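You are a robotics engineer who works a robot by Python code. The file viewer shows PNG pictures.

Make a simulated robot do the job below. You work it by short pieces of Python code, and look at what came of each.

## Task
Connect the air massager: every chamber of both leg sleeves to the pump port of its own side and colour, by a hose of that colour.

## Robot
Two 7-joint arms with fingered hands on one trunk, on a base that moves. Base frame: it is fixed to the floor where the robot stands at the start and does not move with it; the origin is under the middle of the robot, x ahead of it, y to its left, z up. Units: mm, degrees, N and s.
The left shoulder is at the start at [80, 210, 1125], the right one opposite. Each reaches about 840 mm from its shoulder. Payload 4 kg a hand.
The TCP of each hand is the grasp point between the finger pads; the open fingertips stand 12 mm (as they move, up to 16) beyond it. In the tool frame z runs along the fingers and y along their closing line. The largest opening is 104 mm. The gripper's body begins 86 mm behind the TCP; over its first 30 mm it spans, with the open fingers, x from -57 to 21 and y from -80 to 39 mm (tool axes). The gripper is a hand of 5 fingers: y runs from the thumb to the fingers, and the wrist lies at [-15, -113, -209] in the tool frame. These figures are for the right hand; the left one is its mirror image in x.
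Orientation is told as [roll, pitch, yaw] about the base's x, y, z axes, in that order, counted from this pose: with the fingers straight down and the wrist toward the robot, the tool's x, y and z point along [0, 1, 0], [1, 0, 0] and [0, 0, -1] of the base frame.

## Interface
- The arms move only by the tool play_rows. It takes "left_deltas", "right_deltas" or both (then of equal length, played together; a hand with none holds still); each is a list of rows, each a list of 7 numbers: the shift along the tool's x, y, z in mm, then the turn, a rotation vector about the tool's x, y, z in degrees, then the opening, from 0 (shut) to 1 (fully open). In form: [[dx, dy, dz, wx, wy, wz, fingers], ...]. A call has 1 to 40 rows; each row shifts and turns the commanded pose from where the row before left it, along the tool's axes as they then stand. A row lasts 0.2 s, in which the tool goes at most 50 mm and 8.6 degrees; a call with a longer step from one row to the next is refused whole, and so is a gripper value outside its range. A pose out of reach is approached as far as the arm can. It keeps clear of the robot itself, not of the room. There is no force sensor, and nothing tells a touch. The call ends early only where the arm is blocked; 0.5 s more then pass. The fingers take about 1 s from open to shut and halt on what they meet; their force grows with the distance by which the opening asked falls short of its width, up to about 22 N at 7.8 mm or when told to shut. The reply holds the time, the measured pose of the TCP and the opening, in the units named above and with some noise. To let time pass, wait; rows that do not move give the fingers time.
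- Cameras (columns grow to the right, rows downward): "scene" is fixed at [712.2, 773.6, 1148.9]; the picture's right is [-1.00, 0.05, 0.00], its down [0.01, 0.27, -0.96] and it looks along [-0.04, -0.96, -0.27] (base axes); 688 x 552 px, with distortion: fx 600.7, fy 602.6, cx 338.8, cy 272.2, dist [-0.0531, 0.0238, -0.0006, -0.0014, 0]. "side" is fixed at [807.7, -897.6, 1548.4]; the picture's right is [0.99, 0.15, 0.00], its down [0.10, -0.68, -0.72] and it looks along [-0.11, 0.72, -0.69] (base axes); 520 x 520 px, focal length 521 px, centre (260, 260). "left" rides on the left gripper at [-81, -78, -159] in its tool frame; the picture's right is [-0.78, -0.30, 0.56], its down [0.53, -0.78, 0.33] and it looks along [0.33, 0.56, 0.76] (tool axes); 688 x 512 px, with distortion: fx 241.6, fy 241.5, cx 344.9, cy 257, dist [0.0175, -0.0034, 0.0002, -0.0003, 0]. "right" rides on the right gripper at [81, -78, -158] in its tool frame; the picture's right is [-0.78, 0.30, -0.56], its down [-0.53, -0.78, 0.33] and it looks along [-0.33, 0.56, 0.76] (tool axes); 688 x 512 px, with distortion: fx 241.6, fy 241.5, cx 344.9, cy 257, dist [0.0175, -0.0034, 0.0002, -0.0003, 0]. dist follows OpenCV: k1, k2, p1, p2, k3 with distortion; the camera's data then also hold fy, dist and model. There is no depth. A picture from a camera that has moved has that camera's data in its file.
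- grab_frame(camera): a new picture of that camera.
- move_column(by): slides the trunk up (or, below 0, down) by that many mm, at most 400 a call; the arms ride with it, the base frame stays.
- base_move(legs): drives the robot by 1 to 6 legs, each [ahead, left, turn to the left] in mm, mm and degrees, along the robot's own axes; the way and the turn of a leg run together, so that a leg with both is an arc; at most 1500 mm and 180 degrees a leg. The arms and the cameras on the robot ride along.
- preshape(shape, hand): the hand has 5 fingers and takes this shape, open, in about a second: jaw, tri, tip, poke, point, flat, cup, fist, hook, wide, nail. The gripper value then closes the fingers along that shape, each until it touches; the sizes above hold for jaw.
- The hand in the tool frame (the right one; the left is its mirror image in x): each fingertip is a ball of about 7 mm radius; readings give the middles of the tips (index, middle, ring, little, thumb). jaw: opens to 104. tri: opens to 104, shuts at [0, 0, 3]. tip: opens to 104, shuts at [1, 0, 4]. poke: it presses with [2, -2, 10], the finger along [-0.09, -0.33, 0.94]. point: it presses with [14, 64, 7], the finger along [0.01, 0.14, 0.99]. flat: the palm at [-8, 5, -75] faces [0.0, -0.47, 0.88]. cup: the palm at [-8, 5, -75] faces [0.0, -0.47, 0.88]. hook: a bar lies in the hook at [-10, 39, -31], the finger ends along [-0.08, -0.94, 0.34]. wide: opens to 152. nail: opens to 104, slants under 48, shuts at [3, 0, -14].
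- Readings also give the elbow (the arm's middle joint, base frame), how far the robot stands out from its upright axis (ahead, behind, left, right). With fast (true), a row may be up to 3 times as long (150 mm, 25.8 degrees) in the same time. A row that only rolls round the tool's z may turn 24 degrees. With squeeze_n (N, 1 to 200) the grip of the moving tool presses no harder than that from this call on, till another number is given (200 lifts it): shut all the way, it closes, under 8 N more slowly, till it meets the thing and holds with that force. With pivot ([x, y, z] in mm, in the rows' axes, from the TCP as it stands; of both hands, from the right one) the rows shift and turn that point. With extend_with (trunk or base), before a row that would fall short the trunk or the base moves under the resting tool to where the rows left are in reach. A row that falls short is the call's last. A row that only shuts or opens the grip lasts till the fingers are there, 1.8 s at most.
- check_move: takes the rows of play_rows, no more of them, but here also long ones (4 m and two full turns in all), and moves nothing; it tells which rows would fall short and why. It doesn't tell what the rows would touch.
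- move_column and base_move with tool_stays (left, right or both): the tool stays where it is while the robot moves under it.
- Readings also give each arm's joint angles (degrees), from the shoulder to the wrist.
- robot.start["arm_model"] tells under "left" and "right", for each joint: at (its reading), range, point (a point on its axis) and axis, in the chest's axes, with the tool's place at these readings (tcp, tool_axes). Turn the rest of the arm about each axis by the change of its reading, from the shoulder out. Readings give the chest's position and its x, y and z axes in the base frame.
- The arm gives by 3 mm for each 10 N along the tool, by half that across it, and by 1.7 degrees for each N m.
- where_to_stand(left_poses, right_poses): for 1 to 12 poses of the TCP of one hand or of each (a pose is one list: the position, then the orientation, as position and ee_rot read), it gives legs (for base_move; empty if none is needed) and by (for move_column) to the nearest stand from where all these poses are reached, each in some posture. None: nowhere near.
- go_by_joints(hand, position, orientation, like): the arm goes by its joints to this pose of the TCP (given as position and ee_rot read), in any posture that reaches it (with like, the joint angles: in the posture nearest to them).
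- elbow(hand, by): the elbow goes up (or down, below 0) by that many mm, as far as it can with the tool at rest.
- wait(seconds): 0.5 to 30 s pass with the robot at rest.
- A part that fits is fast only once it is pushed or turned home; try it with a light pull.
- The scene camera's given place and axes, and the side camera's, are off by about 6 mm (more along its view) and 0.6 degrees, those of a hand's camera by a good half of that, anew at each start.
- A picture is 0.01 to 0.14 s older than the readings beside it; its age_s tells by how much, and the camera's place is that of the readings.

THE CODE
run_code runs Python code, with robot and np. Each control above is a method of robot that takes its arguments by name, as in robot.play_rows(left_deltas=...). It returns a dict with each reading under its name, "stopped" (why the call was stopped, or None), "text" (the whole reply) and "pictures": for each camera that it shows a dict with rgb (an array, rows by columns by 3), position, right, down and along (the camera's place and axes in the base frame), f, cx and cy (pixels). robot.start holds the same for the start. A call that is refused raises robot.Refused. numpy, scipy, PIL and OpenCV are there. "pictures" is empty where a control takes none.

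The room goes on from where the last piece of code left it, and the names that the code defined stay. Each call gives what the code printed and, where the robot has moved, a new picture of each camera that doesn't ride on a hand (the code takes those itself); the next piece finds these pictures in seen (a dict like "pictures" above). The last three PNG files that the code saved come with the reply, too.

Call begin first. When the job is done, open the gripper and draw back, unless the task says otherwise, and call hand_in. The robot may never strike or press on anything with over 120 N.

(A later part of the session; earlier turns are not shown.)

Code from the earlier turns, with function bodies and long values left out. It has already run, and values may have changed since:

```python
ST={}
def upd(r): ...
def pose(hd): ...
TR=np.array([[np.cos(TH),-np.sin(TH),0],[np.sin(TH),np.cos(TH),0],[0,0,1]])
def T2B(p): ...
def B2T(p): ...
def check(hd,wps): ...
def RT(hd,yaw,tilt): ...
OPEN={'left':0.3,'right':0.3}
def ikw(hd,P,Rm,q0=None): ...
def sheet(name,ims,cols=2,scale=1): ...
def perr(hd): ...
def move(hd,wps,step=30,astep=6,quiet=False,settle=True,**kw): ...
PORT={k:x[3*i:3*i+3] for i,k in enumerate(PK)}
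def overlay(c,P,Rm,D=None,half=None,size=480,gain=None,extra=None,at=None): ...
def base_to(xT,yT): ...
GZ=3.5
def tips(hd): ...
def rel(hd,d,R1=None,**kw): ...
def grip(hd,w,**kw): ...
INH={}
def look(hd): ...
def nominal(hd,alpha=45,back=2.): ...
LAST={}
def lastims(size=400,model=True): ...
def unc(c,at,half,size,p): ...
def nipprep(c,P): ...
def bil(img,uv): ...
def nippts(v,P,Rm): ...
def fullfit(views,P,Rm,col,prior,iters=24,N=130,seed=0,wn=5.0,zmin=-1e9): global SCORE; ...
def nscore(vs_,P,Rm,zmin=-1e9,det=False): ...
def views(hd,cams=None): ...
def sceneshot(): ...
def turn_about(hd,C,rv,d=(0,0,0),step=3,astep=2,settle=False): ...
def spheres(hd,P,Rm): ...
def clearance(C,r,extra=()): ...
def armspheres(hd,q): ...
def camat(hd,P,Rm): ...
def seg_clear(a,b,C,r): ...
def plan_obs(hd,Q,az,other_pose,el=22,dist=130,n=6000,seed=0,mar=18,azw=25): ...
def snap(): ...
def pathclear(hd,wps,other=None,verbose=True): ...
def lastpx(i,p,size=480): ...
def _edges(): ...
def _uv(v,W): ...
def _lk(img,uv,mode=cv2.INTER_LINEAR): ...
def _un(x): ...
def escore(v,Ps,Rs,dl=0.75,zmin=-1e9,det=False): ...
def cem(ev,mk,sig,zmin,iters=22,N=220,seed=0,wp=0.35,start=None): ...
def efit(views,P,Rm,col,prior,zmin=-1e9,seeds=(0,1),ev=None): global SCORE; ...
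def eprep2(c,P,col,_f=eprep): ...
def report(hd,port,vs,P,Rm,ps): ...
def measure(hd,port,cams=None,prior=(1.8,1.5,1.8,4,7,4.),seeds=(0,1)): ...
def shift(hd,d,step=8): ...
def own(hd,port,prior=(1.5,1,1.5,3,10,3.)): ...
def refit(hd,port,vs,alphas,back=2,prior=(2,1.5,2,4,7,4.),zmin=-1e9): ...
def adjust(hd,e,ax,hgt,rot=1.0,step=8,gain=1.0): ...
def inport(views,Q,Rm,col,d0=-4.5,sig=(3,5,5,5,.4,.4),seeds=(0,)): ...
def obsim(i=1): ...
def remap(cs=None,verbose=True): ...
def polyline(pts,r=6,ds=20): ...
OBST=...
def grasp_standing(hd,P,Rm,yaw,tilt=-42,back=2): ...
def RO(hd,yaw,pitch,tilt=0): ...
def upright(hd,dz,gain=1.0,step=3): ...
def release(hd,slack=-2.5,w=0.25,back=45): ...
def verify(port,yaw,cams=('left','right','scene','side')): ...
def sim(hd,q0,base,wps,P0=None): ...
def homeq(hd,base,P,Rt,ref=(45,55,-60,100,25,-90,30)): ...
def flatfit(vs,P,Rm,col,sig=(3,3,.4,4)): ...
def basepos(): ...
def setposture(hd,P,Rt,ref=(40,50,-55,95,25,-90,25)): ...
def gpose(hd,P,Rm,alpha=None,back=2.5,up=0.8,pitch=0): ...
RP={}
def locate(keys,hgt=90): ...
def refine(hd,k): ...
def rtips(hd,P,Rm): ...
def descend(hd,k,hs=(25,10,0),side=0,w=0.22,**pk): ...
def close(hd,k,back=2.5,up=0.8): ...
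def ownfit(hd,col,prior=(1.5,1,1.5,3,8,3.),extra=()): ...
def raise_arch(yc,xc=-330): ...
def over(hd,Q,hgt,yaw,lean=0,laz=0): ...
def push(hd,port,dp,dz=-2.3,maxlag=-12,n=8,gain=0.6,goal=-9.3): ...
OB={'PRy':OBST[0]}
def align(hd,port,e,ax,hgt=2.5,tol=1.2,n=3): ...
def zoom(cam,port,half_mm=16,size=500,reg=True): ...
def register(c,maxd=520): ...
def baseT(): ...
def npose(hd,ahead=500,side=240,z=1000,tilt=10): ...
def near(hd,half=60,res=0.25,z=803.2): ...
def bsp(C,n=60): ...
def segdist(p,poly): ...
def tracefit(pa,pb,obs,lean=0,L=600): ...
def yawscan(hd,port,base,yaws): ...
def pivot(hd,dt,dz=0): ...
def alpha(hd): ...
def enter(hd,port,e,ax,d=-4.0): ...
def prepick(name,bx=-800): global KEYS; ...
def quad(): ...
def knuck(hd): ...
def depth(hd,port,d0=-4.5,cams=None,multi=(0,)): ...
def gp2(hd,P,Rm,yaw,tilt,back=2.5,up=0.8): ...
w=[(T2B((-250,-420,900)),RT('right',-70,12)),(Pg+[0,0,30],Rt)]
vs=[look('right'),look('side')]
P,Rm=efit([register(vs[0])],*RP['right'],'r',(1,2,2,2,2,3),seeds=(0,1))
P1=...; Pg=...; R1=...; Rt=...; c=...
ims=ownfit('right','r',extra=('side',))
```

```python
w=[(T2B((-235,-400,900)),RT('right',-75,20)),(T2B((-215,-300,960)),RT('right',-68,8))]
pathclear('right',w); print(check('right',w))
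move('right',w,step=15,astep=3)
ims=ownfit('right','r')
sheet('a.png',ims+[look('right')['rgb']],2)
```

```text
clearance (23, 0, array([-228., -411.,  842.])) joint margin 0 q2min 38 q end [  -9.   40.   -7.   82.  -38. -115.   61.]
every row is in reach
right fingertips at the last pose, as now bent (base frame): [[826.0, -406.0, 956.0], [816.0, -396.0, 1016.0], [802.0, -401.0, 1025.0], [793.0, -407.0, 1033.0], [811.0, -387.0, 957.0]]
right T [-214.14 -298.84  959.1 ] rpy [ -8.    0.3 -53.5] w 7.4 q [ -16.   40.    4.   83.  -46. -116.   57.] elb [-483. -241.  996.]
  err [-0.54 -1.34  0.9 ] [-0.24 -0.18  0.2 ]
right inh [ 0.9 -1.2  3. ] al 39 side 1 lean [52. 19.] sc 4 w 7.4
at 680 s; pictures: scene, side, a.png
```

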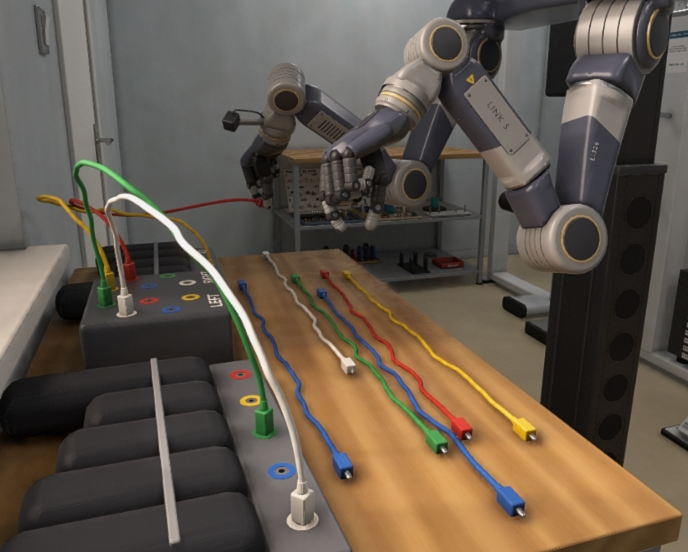

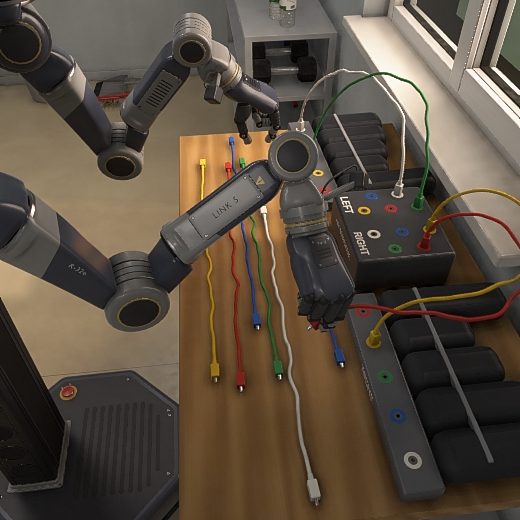

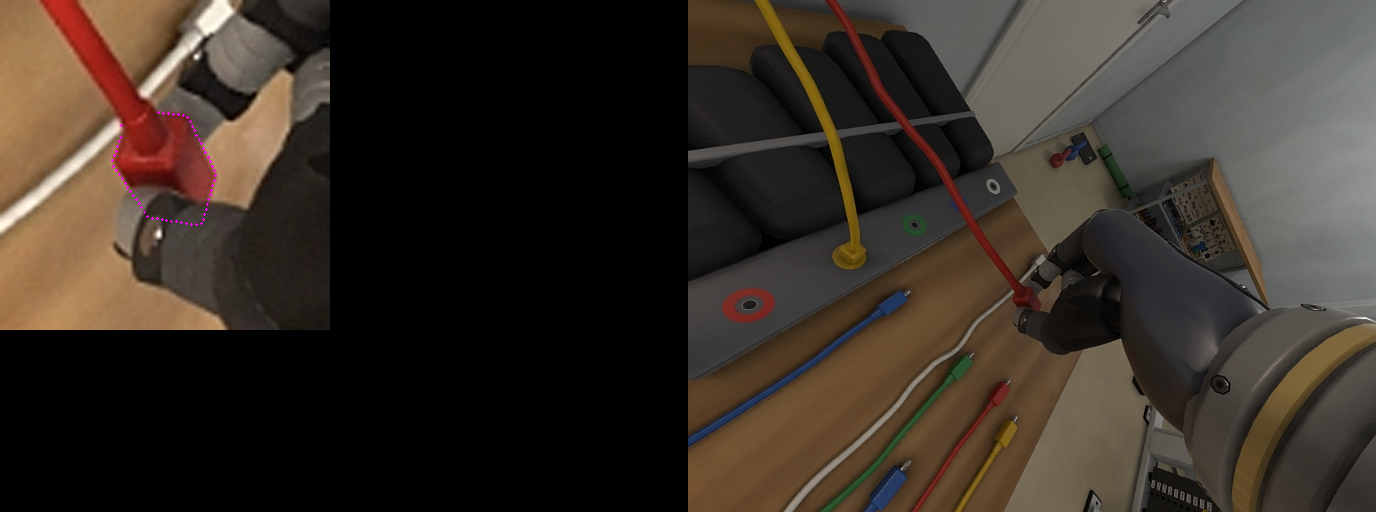

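```python
w=[(T2B((-170,-215,940)),RT('right',-62,8)),(T2B((-118,-188,905)),RT('right',-60,0))]
pathclear('right',w); print(check('right',w))
move('right',w,step=12,astep=3)
ims=ownfit('right','r')
sheet('a.png',ims+[look('right')['rgb'],look('left')['rgb']],3)
```

```text
clearance (30, 0, array([-118., -188.,  905.])) joint margin 1 q2min 41 q end [-24.  50.   4.  53. -40. -95.  76.]
every row is in reach
right fingertips at the last pose, as now bent (base frame): [[893.0, -272.0, 901.0], [876.0, -270.0, 964.0], [864.0, -279.0, 971.0], [854.0, -286.0, 976.0], [875.0, -255.0, 902.0]]
right T [-116.76 -187.72  903.7 ] rpy [  0.2   0.  -45.5] w 7.4 q [-26.  50.   8.  54. -42. -95.  75.] elb [-460. -198. 1027.]
  err [-1.13 -0.59  1.3 ] [-0.14  0.14  0.2 ]
right inh [ 0.3 -1.6  2.7] al 19 side 3 lean [53. 31.] sc 2 w 7.4
at 691 s; pictures: scene, side
```

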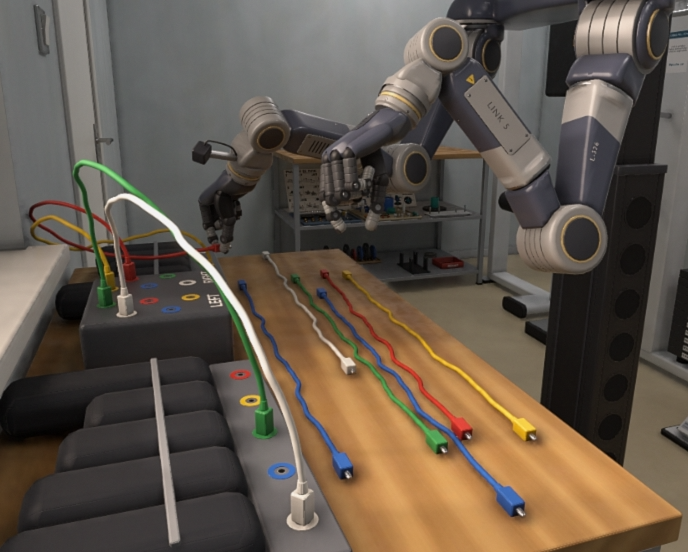

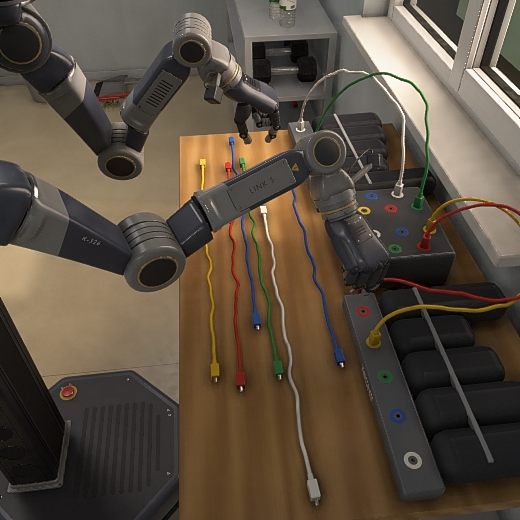

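```python
ims=ownfit('right','r',prior=(1.5,1,1.5,3,14,3.))
sheet('a.png',[look('right')['rgb'],look('left')['rgb']]+ims,2)
```

```text
right inh [-0.5 -2.8  2.9] al 5 side -0 lean [60. 29.] sc 5 w 7.4
at 697 s; pictures: a.png
```

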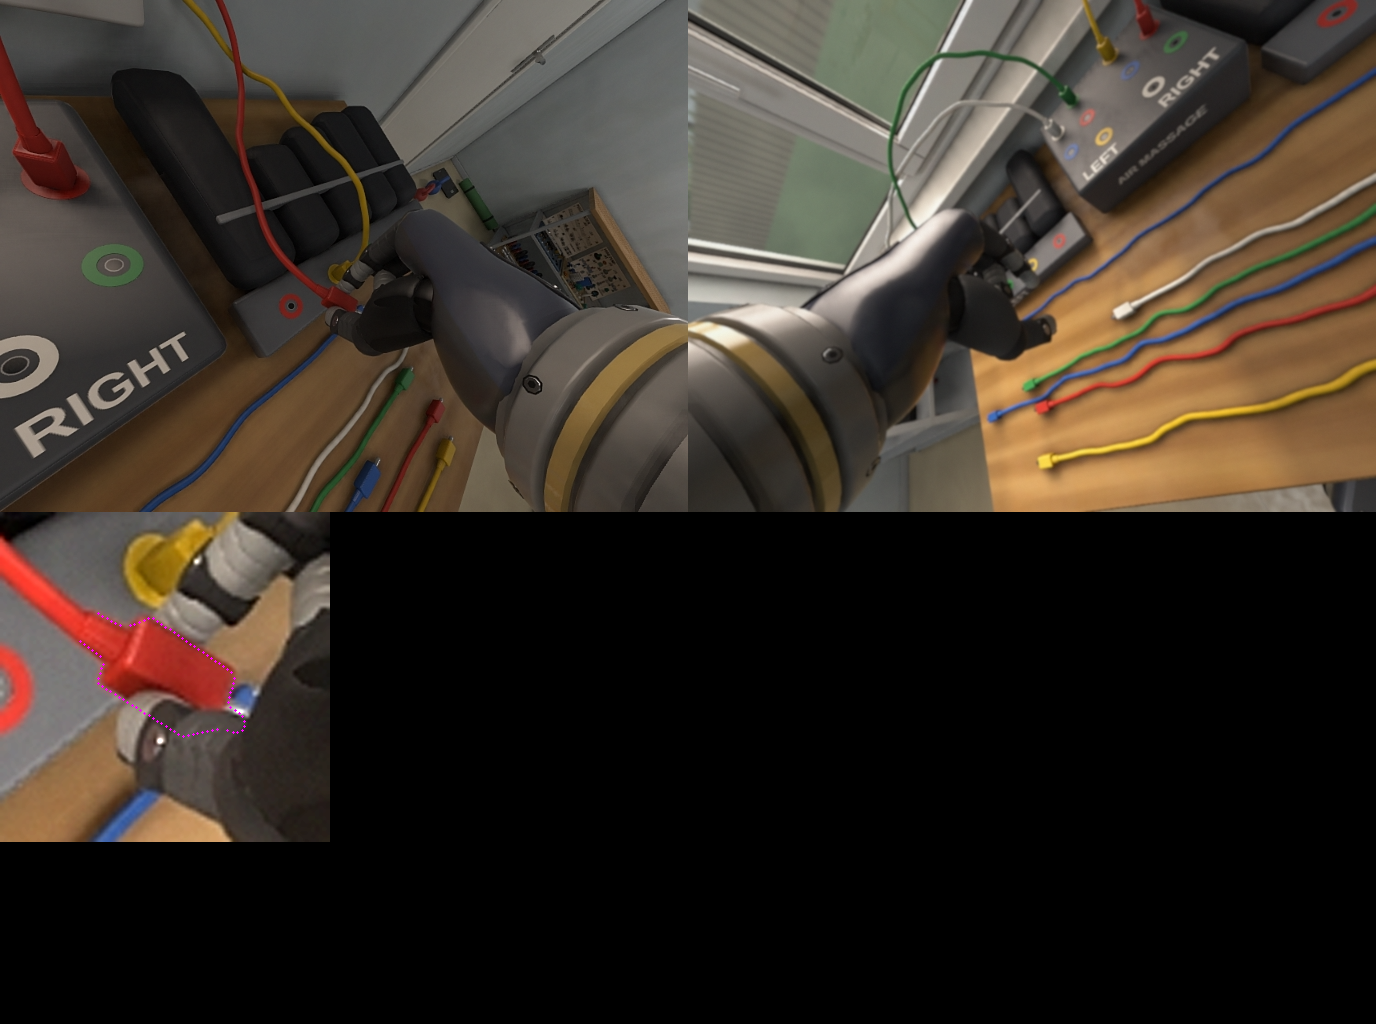

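```python
w=[(T2B((-170,-215,945)),RT('right',-62,0)),(T2B((-215,-300,965)),RT('right',-68,0)),(T2B((-228,-400,900)),RT('right',-75,0)),(T2B((-222,-412,830)),RT('right',-82,0))]
pathclear('right',w)
move('right',w,step=20,astep=4,quiet=True)
shift('right',T2B((-222,-412,812.5))-pose('right')[0],step=5)
im=[overlay(look('right'),None,None,at=pose('right')[0],size=400,half=60)]
grip('right',0.14); grip('right',0.3)
im+=[overlay(look('right'),None,None,at=pose('right')[0],size=400,half=60)]
shift('right',(0,0,50),step=15)
im+=[overlay(look('right'),None,None,at=T2B((-228,-410,808)),size=400,half=60)]
sheet('a.png',im,3)
```

```text
clearance (11, 0, array([-222., -412.,  830.])) joint margin 4 q2min 26 q end [-10.  26.  17.  77. -43. -91.  71.]
at 711 s; pictures: scene, side, a.png
```

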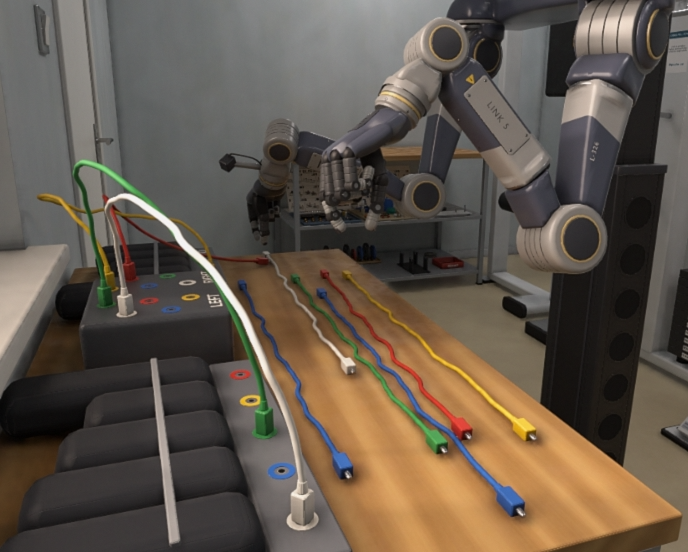

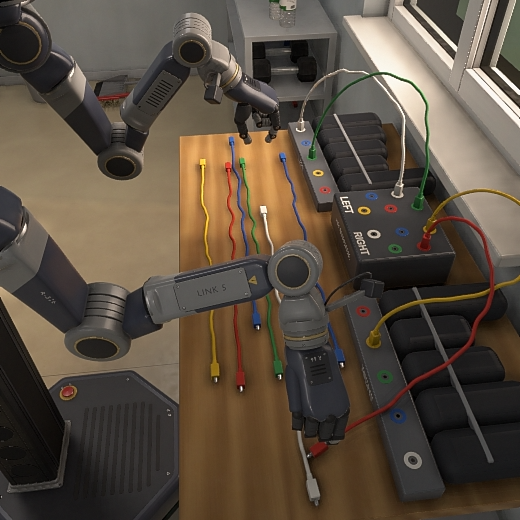

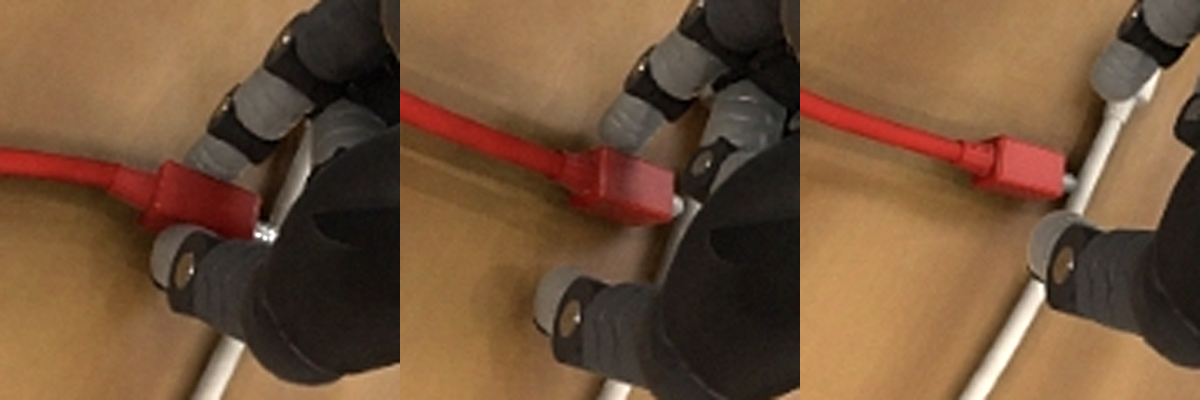

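```python
shift('right',(0,0,45),step=15)
upd(robot.preshape(shape='tri',hand='right')); OPEN['right']=1.0
ims=[]
for w in (0.4,0.24,0.14,0.0):
    grip('right',w); print(w,ST['right_width'],ST['right_fingertips'])
    if w in (0.24,0.0):
        ims+=[overlay(look('right'),None,None,at=pose('right')[0],size=400,half=70),overlay(look('side'),None,None,at=pose('right')[0]+[0,0,20],size=400,half=40),overlay(look('scene'),None,None,at=pose('right')[0]+[0,0,20],size=400,half=35)]
grip('right',0.24)
sheet('a.png',ims,3)
```

```text
0.4 41.4 [[8.4, 28.1, 4.3], [-8.8, 27.1, 4.5], [-25.3, -7.7, -55.2], [-36.2, -8.3, -61.8], [0.7, -28.3, 2.8]]
0.24 24.3 [[8.6, 16.8, 3.5], [-8.9, 18.2, 3.1], [-24.8, -7.2, -55.5], [-36.0, -7.3, -63.2], [0.8, -17.0, 1.9]]
0.14 15.5 [[8.7, 13.1, 2.1], [-9.2, 13.1, 2.8], [-24.8, -7.2, -55.5], [-35.8, -7.2, -62.2], [-0.1, -11.9, 1.6]]
0.0 0.1 [[9.3, 2.1, 4.5], [-8.6, 3.1, 3.0], [-24.8, -7.2, -55.5], [-37.4, -7.8, -63.2], [-0.3, -5.3, 1.5]]
at 720 s; pictures: scene, side, a.png
```

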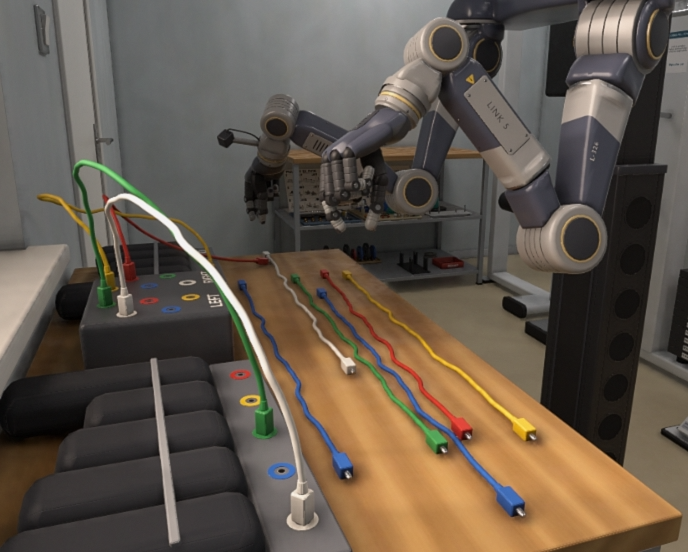

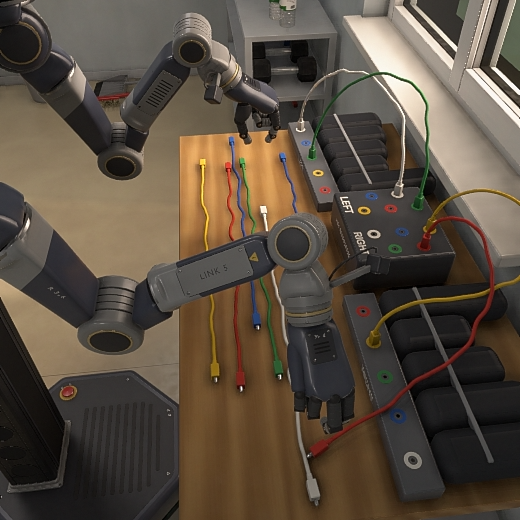

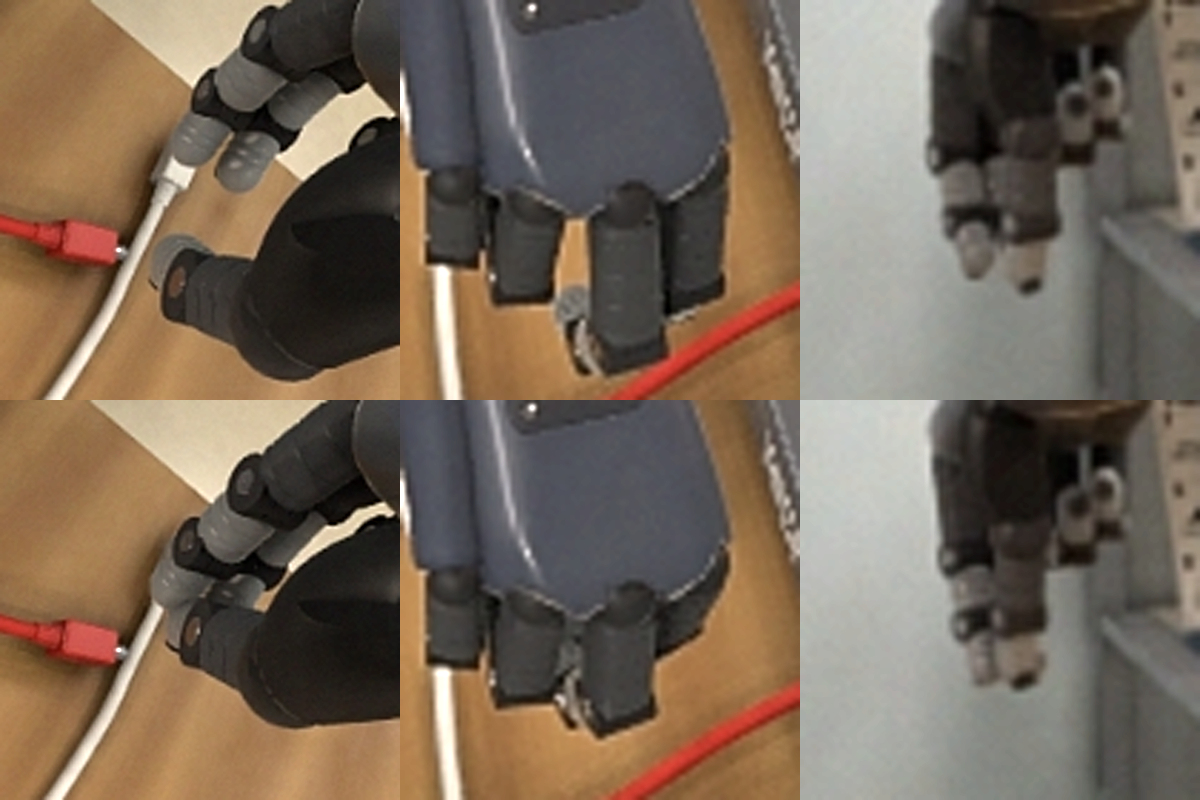

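```python
n=TR@np.array([-0.93,-0.32,-0.17]); n/=np.linalg.norm(n); y_=np.cross([0,0,1.],n); y_/=np.linalg.norm(y_); R0_=np.stack([np.cross(y_,n),y_,n],1)
vs=[register(look('right')),look('side')]
P,Rm=efit(vs,T2B((-230,-422,808.3)),R0_,'r',(2,5,5,8,6,8),seeds=(0,1))
nz=Rm[:,2]@TR; print(B2T(P),nz,Rm[:,1]@TR,LAST['score'],np.degrees(np.arctan2(nz[1],nz[0])),GZ)
RP['right']=(P,Rm)
yw=np.degrees(np.arctan2(nz[1],nz[0]))+90
ex=[(T2B(o[0]),o[1]) for o in OBST]
for al in (28,31,34):
    Pg,Rt=gp2('right',P,Rm,yw,al,back=3,up=3.3); C,r=spheres('right',Pg,Rt); d=clearance(C[2:],r[2:]); dh=(np.linalg.norm(C[:,None]-ex[0][0][None],axis=2)-r[:,None]-10).min(1)
    q,e_,m,el=ikw('right',Pg,Rt,ST['right_joint angles'])
    print(yw,al,'box %.0f (%d) hose %.0f (%d)'%(d.min(),d.argmin()+2,dh.min(),dh.argmin()),'err %.1f margin %.0f'%(e_,m),q.round(),B2T(C[13]).round())
sheet('a.png',[overlay(c,P,Rm,size=400) for c in vs],2)
```

```text
[-229.04 -419.86  807.58] [-0.9  -0.39 -0.2 ] [ 0.39 -0.92  0.03] 10.725536414367532 -156.57657328339522 3.5
-66.57657328339522 28 box 22 (3) hose 24 (13) err 0.0 margin 27 [-19.  40.  38.  55. -68. -88.  49.] [-119. -283.  921.]
-66.57657328339522 31 box 21 (3) hose 15 (13) err 0.0 margin 26 [-19.  42.  38.  51. -71. -89.  49.] [-114. -281.  913.]
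-66.57657328339522 34 box 19 (13) hose 7 (13) err 0.0 margin 25 [-17.  44.  38.  47. -73. -90.  49.] [-109. -279.  905.]
at 720 s; pictures: a.png
```

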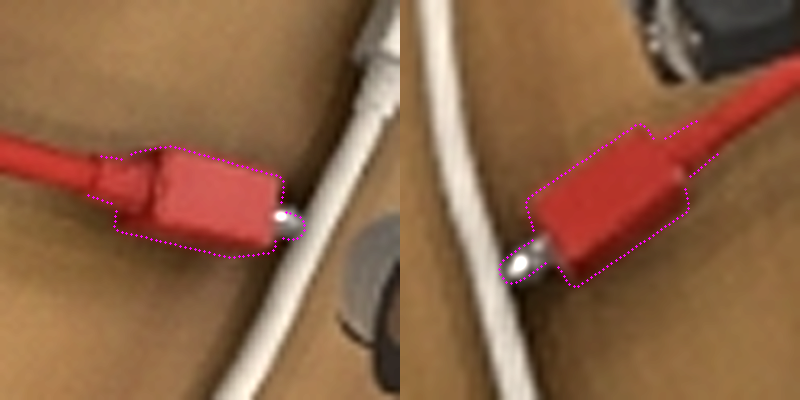

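```python
OPEN['right']=0.27
yw=-66.5; TL=28
Pg,Rt=gp2('right',*RP['right'],yw,TL,back=3,up=3.3)
move('right',[(Pg+[0,0,30],Rt)],step=20,astep=5,quiet=True)
def rtips3(hd,P,Rm):
    t=(tips(hd)[[0,1,4]]-P); n=Rm[:,2]; y=pose(hd)[1][:,1]; y=y-(y@n)*n; y/=np.linalg.norm(y); u=np.cross(n,y); u*=np.sign(u[2]); return np.c_[t@n,t@y,t@u,tips(hd)[[0,1,4]][:,2]]
for hgt in (12,3,0):
    c=look('right'); P1,R1=efit([c],*RP['right'],'r',(0.7,1.5,1.5,1,1,2),seeds=(0,)); RP['right']=(P1,R1)
    Pg,Rt=gp2('right',*RP['right'],yw,TL,back=3,up=3.3); Pg=Pg+1.2*Rt[:,2]
    shift('right',Pg+[0,0,hgt]-pose('right')[0],step=8)
c=look('right'); P1,R1=efit([c],*RP['right'],'r',(0.7,1.5,1.5,1,1,2),seeds=(0,)); RP['right']=(P1,R1)
print(B2T(P1),rtips3('right',P1,R1).round(1).tolist(),'%.0f'%LAST['score'],perr('right')[0])
sheet('a.png',[overlay(c,P1,R1,size=400,half=45,extra=list(tips('right')[[0,1,4]])),overlay(look('side'),P1,R1,size=400,extra=list(tips('right')[[0,1,4]]))],2)
```

```text
[-229.68 -422.49  807.9 ] [[-12.3, 19.6, -1.9, 808.8], [2.3, 19.5, 9.6, 816.9], [-5.6, -22.7, 4.2, 813.1]] 3 [-0.29 -1.45 -1.78]
at 725 s; pictures: scene, side, a.png
```

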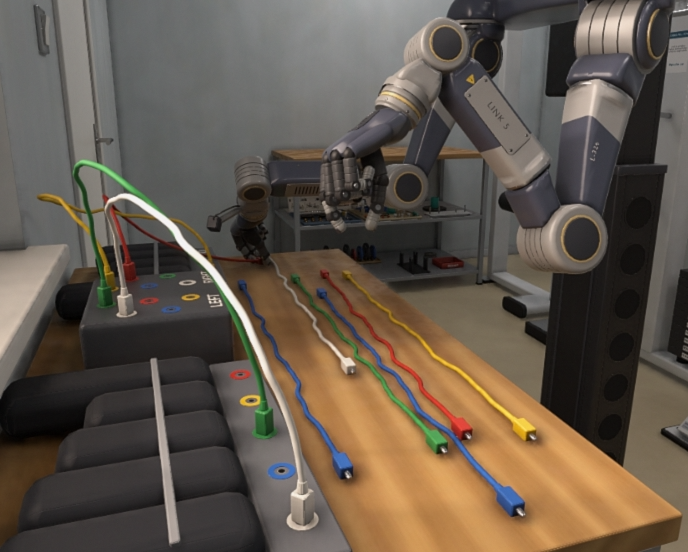

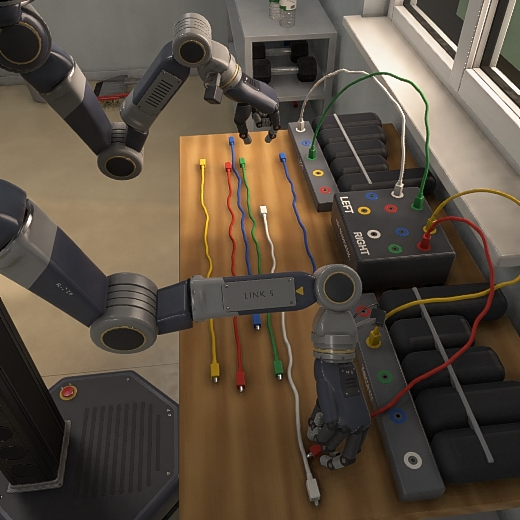

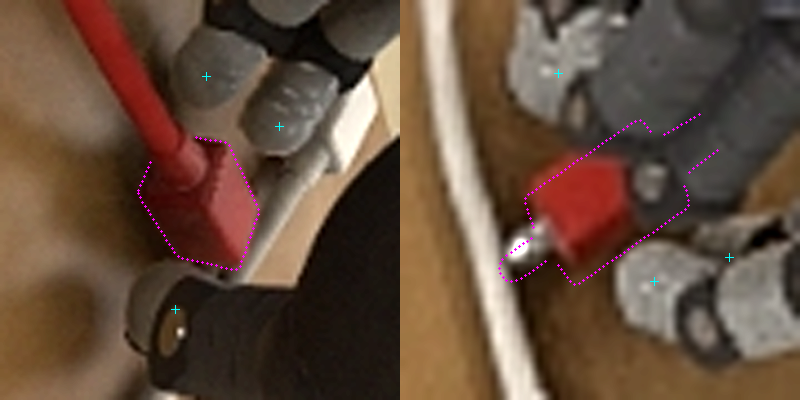

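```python
nh=R1[:,2].copy(); nh[2]=0
shift('right',1.5*nh+np.array([0,0,-1.6])+1.2*pose('right')[1][:,1],step=3)
grip('right',0.0); print(ST['right_width'],ST['right_fingertips'])
shift('right',(0,0,14),step=6); print(ST['right_width'],ST['right_fingertips'])
a=np.radians(40); n_=np.array([-np.cos(a),0,np.sin(a)]); INH['right']=(np.array([0,0,2.3])+3.5*n_+3*np.array([np.sin(a),0,np.cos(a)]),np.stack([np.cross([0,1.,0],n_),[0,1.,0],n_],1))
ims=ownfit('right','r',prior=(2,1.5,2,4,8,6.),extra=('side',))
sheet('a.png',ims+[overlay(look('right'),None,None,at=pose('right')[0],size=330),overlay(look('side'),None,None,at=pose('right')[0],size=330)],4)
```

```text
8.6 [[7.8, 12.3, 4.6], [-8.9, 11.4, 3.7], [-24.3, -7.1, -57.9], [-36.1, -8.2, -64.2], [0.2, -11.2, 3.1]]
6.8 [[9.8, 11.9, 5.5], [-9.2, 10.1, 4.0], [-24.7, -4.3, -64.2], [-36.6, -5.9, -70.6], [0.6, -10.5, 3.2]]
right inh [-0.5  1.1  8.4] al 49 side -7 lean [64. 15.] sc 4 w 6.8
at 728 s; pictures: scene, side, a.png
```

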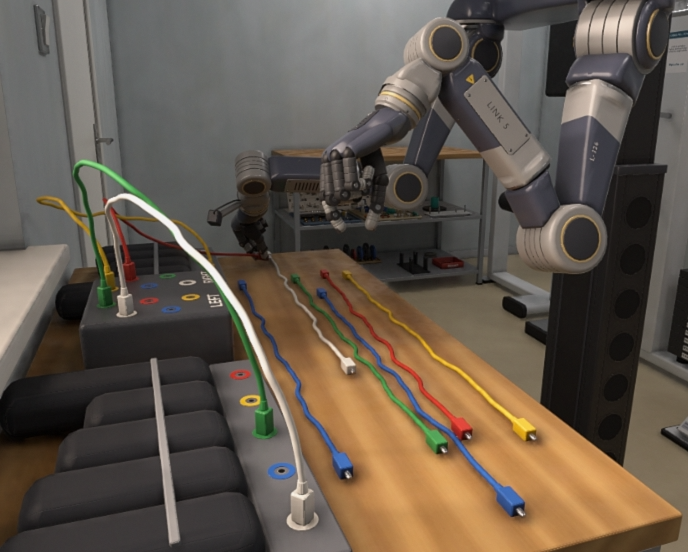

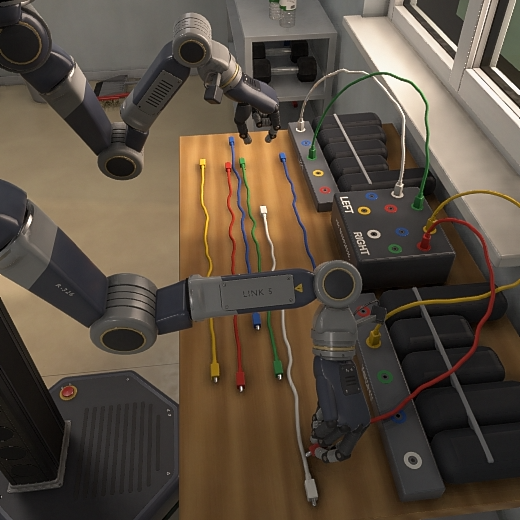

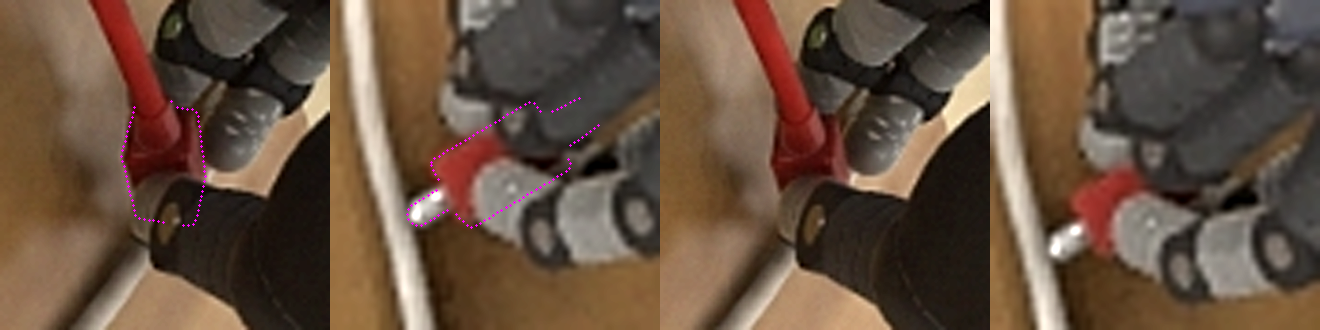

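```python
w=[(T2B((-235,-400,900)),RT('right',-66,15)),(T2B((-215,-300,960)),RT('right',-64,0))]
move('right',w,step=15,astep=3,quiet=True)
ims=ownfit('right','r')
w=[(T2B((-170,-215,950)),RT('right',-62,-8)),(T2B((-125,-190,930)),RT('right',-62,-18))]
pathclear('right',w)
move('right',w,step=12,astep=3,quiet=True)
ims+=ownfit('right','r'); print(ST['right_fingertips'])
sheet('a.png',ims+[look('right')['rgb']],3)
```

```text
right inh [0.7 1.5 9.1] al 46 side -7 lean [42. 11.] sc 2 w 7.1
 clearance (51, 0, array([-125., -190.,  930.])) joint margin 8 q2min 35 q end [-27.  38.   8.  75. -39. -89.  81.]
right inh [-0.6  0.8  9.5] al 46 side -7 lean [26.  5.] sc 3 w 6.2
[[8.2, 11.8, 5.6], [-8.5, 10.2, 4.2], [-24.8, -4.4, -65.9], [-36.6, -5.6, -71.2], [0.0, -11.4, 2.7]]
at 736 s; pictures: scene, side
```

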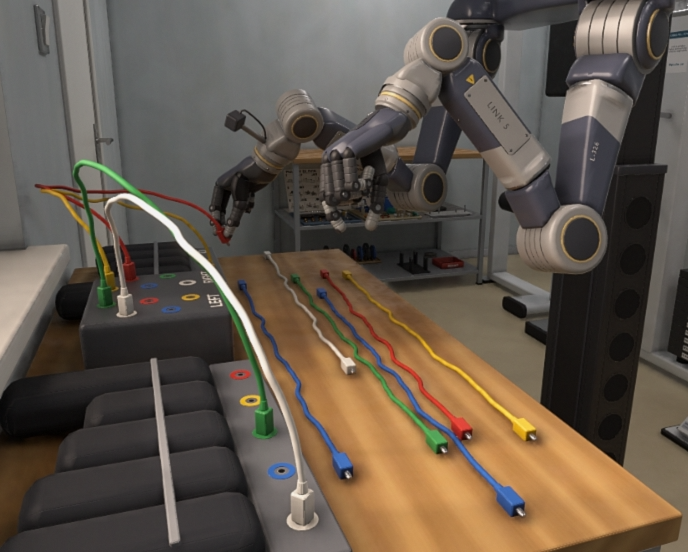

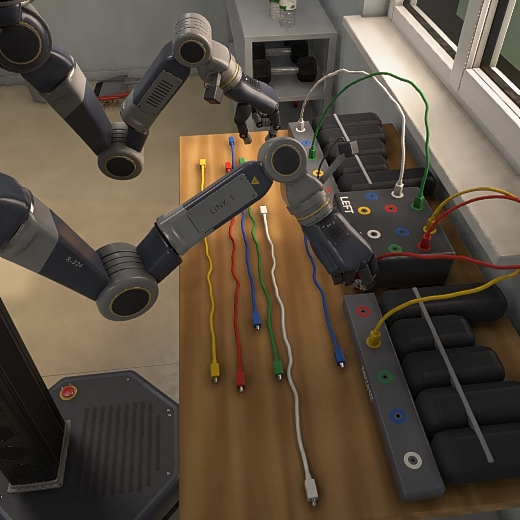

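```python
remap()
R_=over('right',PORT['SRr'],28,-68); pathclear('right',[R_])
move('right',[R_],step=10,astep=3)
ims=ownfit('right','r')
OB['PRr']=polyline([(33,-84,890),(35,-86,930),(80,-110,990),(190,-170,1010),(100,-220,990),(-50,-200,950),(-103,-183,870)],r=12); OBST[:]=list(OB.values())
g=plan_obs('left',PORT['SRr'],125,over('right',PORT['SRr'],0,-68),el=22,dist=140,azw=18)
for P,Rm,info,q in g: pathclear('left',[(P+TR@np.array([-50,60,50]),Rm),(P,Rm)])
sheet('a.png',ims+[look('right')['rgb']],2)
```

```text
SL 2 shift [ 0.1 -0.1] turn -0.05; SR 4 shift [-0. -0.] turn -0.00; P 7 shift [-0. -0.] turn -0.05; 
 clearance (16, 0, array([-109., -183.,  888.])) joint margin 32 q2min 23 q end [-29.  23.   5.  75. -53. -64. 115.]
right T [-109.43 -181.06  885.9 ] rpy [ 43.7  -7.1 -53.6] w 6.4 q [-29.  22.   5.  76. -53. -64. 115.] elb [-572. -246.  954.]
  err [ 0.87 -1.9   1.92] [-0.17  0.06  0.18]
right inh [-0.8  1.1  9.3] al 46 side -9 lean [ 1. -2.] sc 4 w 6.4
obs [ -31. -122.  954.] [ 28. -59. -80.] (120, 28, 212, 39) [  -9.   50.   16.   21.   99.  -62. -131.]
obs [-44. -71. 955.] [ 42. -45. -74.] (129, 27, 232, 43) [ 28.  58. -94.  59.  47.  20. -14.]
obs [-47. -61. 939.] [ 36. -54. -61.] (134, 23, 215, 25) [ 26.  43. -77.  58.  39.  20. -17.]
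obs [-47. -90. 955.] [ -9. -78. -36.] (129, 21, 213, 23) [ -16.   44.   42.   23.  104.  -69. -135.]
 clearance (39, 1, array([ -31., -122.,  954.])) joint margin 17 q2min 19 q end [  -3.   50.  -16.   21.  127.  -57. -133.]
 clearance (43, 1, array([-44., -71., 955.])) joint margin 17 q2min 17 q end [  11.   34.  -32.   59.  111.  -26. -123.]
 clearance (25, 1, array([-47., -61., 939.])) joint margin 18 q2min 13 q end [   5.   28.  -24.   58.  133.  -22. -142.]
 clearance (23, 6, array([-47., -90., 955.])) joint margin 12 q2min 10 q end [  -3.   41.  -13.   23.  152.  -61. -141.]
at 739 s; pictures: scene, side, a.png
```

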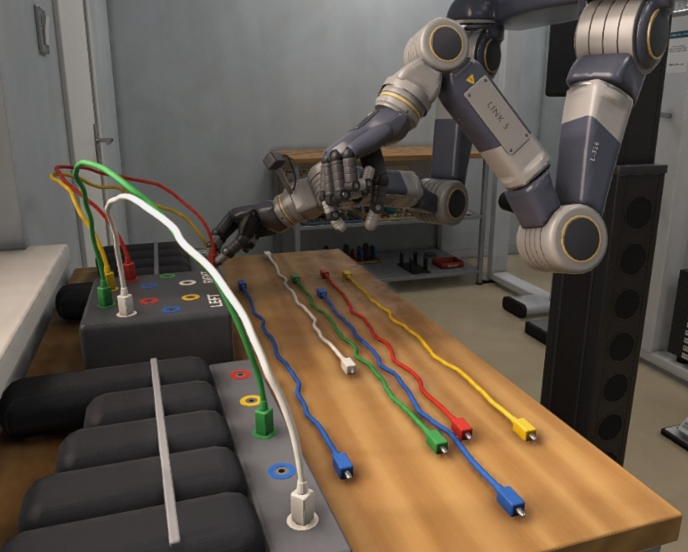

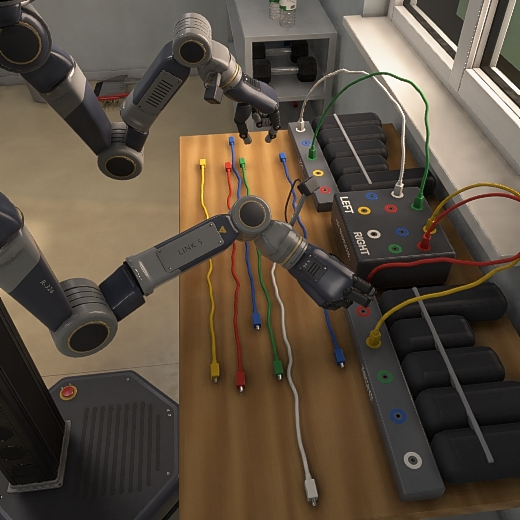

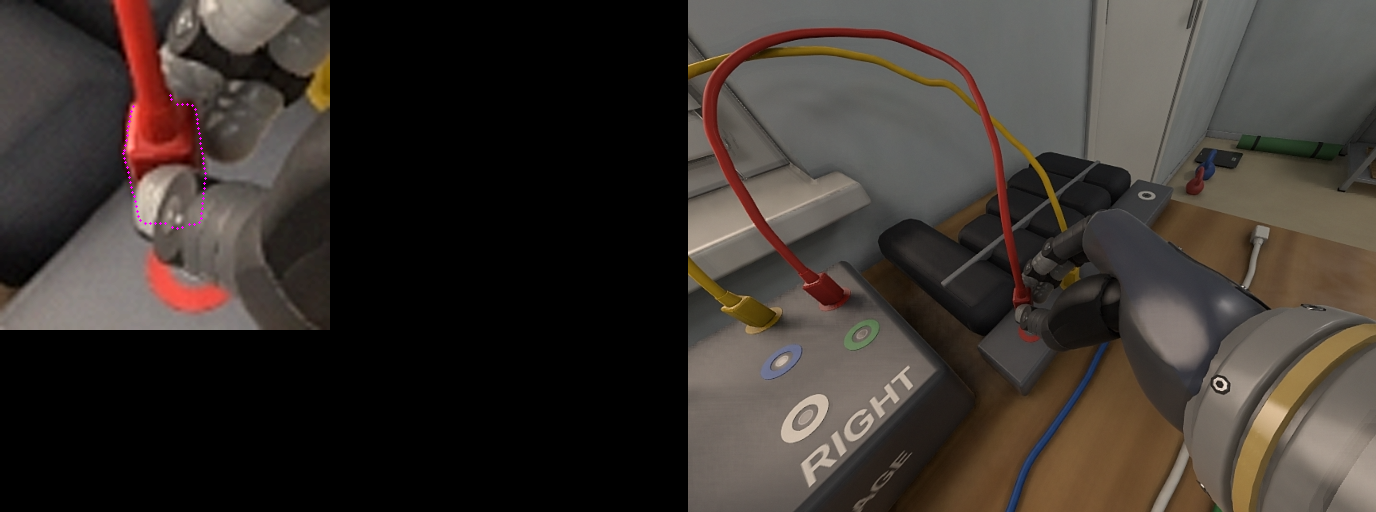

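```python
P,Rm,info,q=g[1]; OBS_SRr=(P,Rm)
move('left',[(P+TR@np.array([-50,60,50]),Rm),(P,Rm)],step=35,astep=7)
LAST['cams']=('right','left','side')
e,ax=measure('right','SRr')
adjust('right',e,ax,10,step=10); e,ax=measure('right','SRr')
print([(c['hand'],c.get('reg')) for c in LAST['views']])
sheet('a.png',lastims(400)+lastims(400,False),3)
```

```text
left T [-41.65 -71.26 958.5 ] rpy [ 42.6 -45.1 -59.1] w 25.5 q [  10.   33.  -30.   61.  107.  -26. -120.] elb [-514.  162.  973.]
  err [-1.87 -0.35 -3.56] [ 0.08  0.15 -0.27]
SRr tip [-0.9  1.6 26.8] lean [ 1.9 -1. ] | inh [-0.4  1.8 10. ] al 45 sc 5 sp 0.0 w 6.7 lag [ 1.  -1.   0.2]
SRr tip [-0.2  0.7 11.4] lean [ 1.7 -1.9] | inh [1.  1.7 9.3] al 45 sc 8 sp 0.1 w 6.7 lag [ 0.6 -1.3  0.7]
[('right', (['PRw', 'PRb', 'SRw'], 0.09)), ('left', (['PRw', 'SRr'], 0.0)), ('side', None)]
at 744 s; pictures: scene, side, a.png
```

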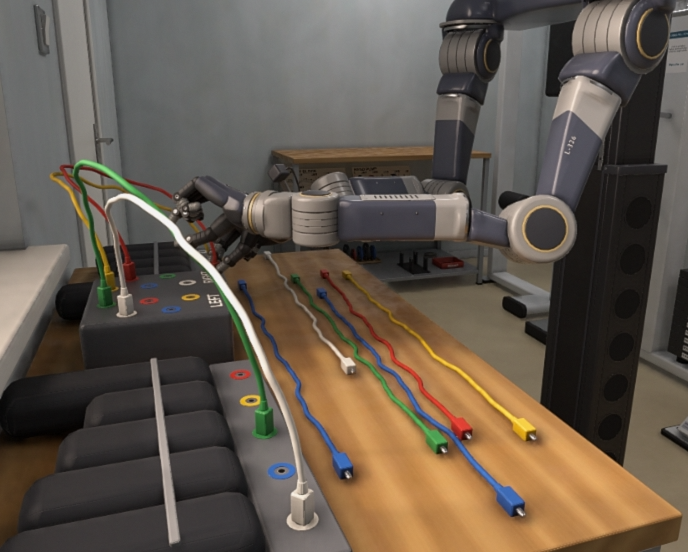

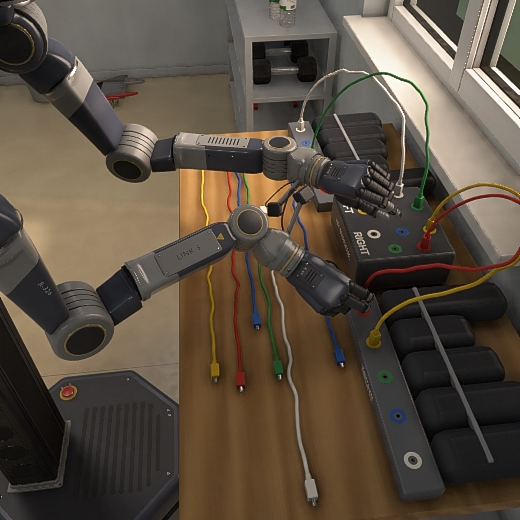

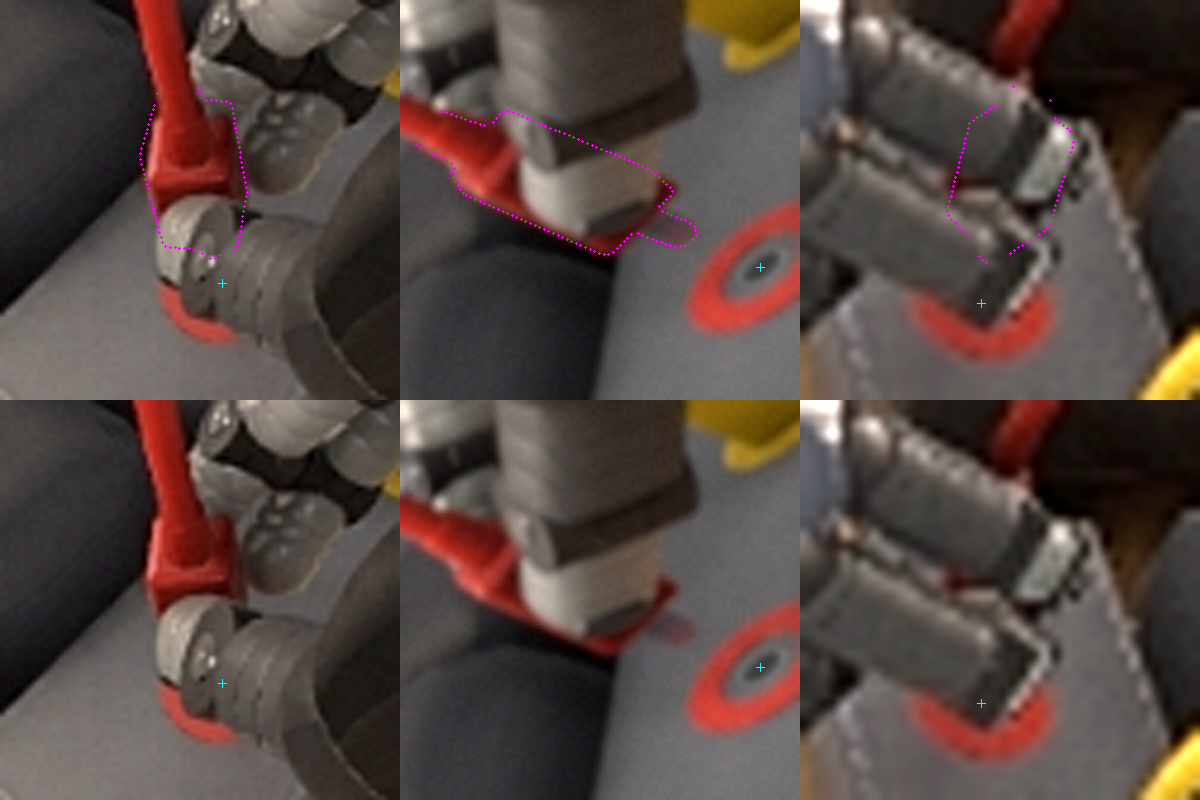

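```python
LAST['cams']=('right','left')
e,ax=align('right','SRr',e,ax)
print([(c['hand'],c.get('reg')) for c in LAST['views']])
sheet('a.png',lastims(400)+[zoom('left','SRr',size=400)],3)
```

```text
SRr tip [ 1.5 -2.   2.4] lean [-1.6  1.5] | inh [ 1.7  3.1 10.4] al 45 sc 12 sp 2.5 w 6.7 lag [ 0.5 -0.1  0.1]
SRr tip [ 1.6 -2.4  1.2] lean [-1.5  2.7] | inh [ 1.5  2.4 10.6] al 45 sc 11 sp 0.0 w 6.7 lag [1.  0.1 1.1]
SRr tip [-0.9  0.8  3.4] lean [-0.7  0.3] | inh [-0.8  2.6  9. ] al 46 sc 8 sp 0.1 w 6.7 lag [ 1.  -0.5  0.6]
[('right', (['PRw', 'PRb', 'SRb', 'SRw'], 0.05)), ('left', (['PRw', 'SRr'], 0.01))]
at 746 s; pictures: scene, side, a.png
```

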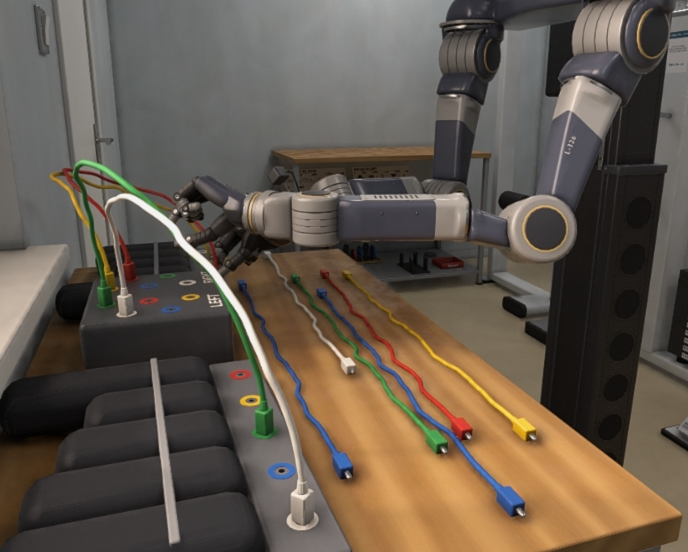

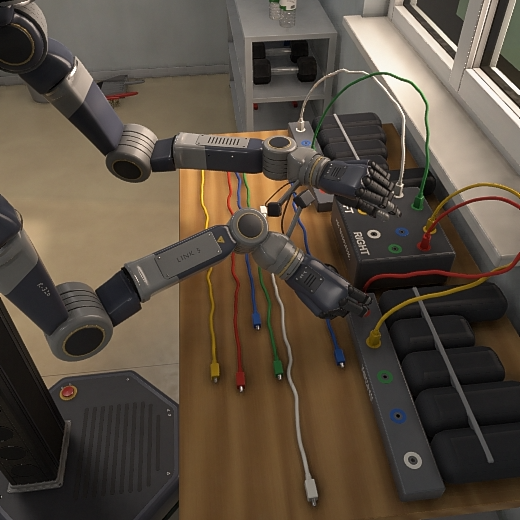

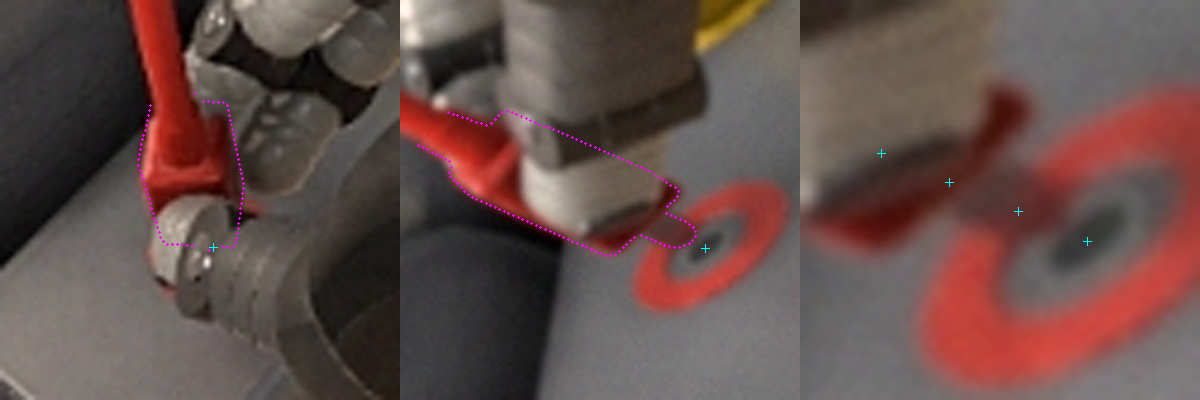

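```python
shift('right',TR@np.array([0.8,-0.7,0]),step=3)
ims=[]
for dz in (-2.5,-2.5,-2):
    shift('right',(0,0,dz),step=3); ims.append(zoom('left','SRr',size=400)); print(perr('right')[0])
dp=depth('right','SRr',d0=-3)
sheet('a.png',ims+lastims(400),3)
```

```text
[ 1.98 -1.16 -0.77]
[ 1.38 -1.26  0.23]
[-0.82 -0.66 -0.37]
SRr depth -3.1 lean [ 4.7 -4.7] sc 3 cmd z 856.4 lag [-1.  -0.4 -0.4] inh [ 0.6  4.  10.7] al 43 knuck 24.6
at 749 s; pictures: scene, side, a.png
```

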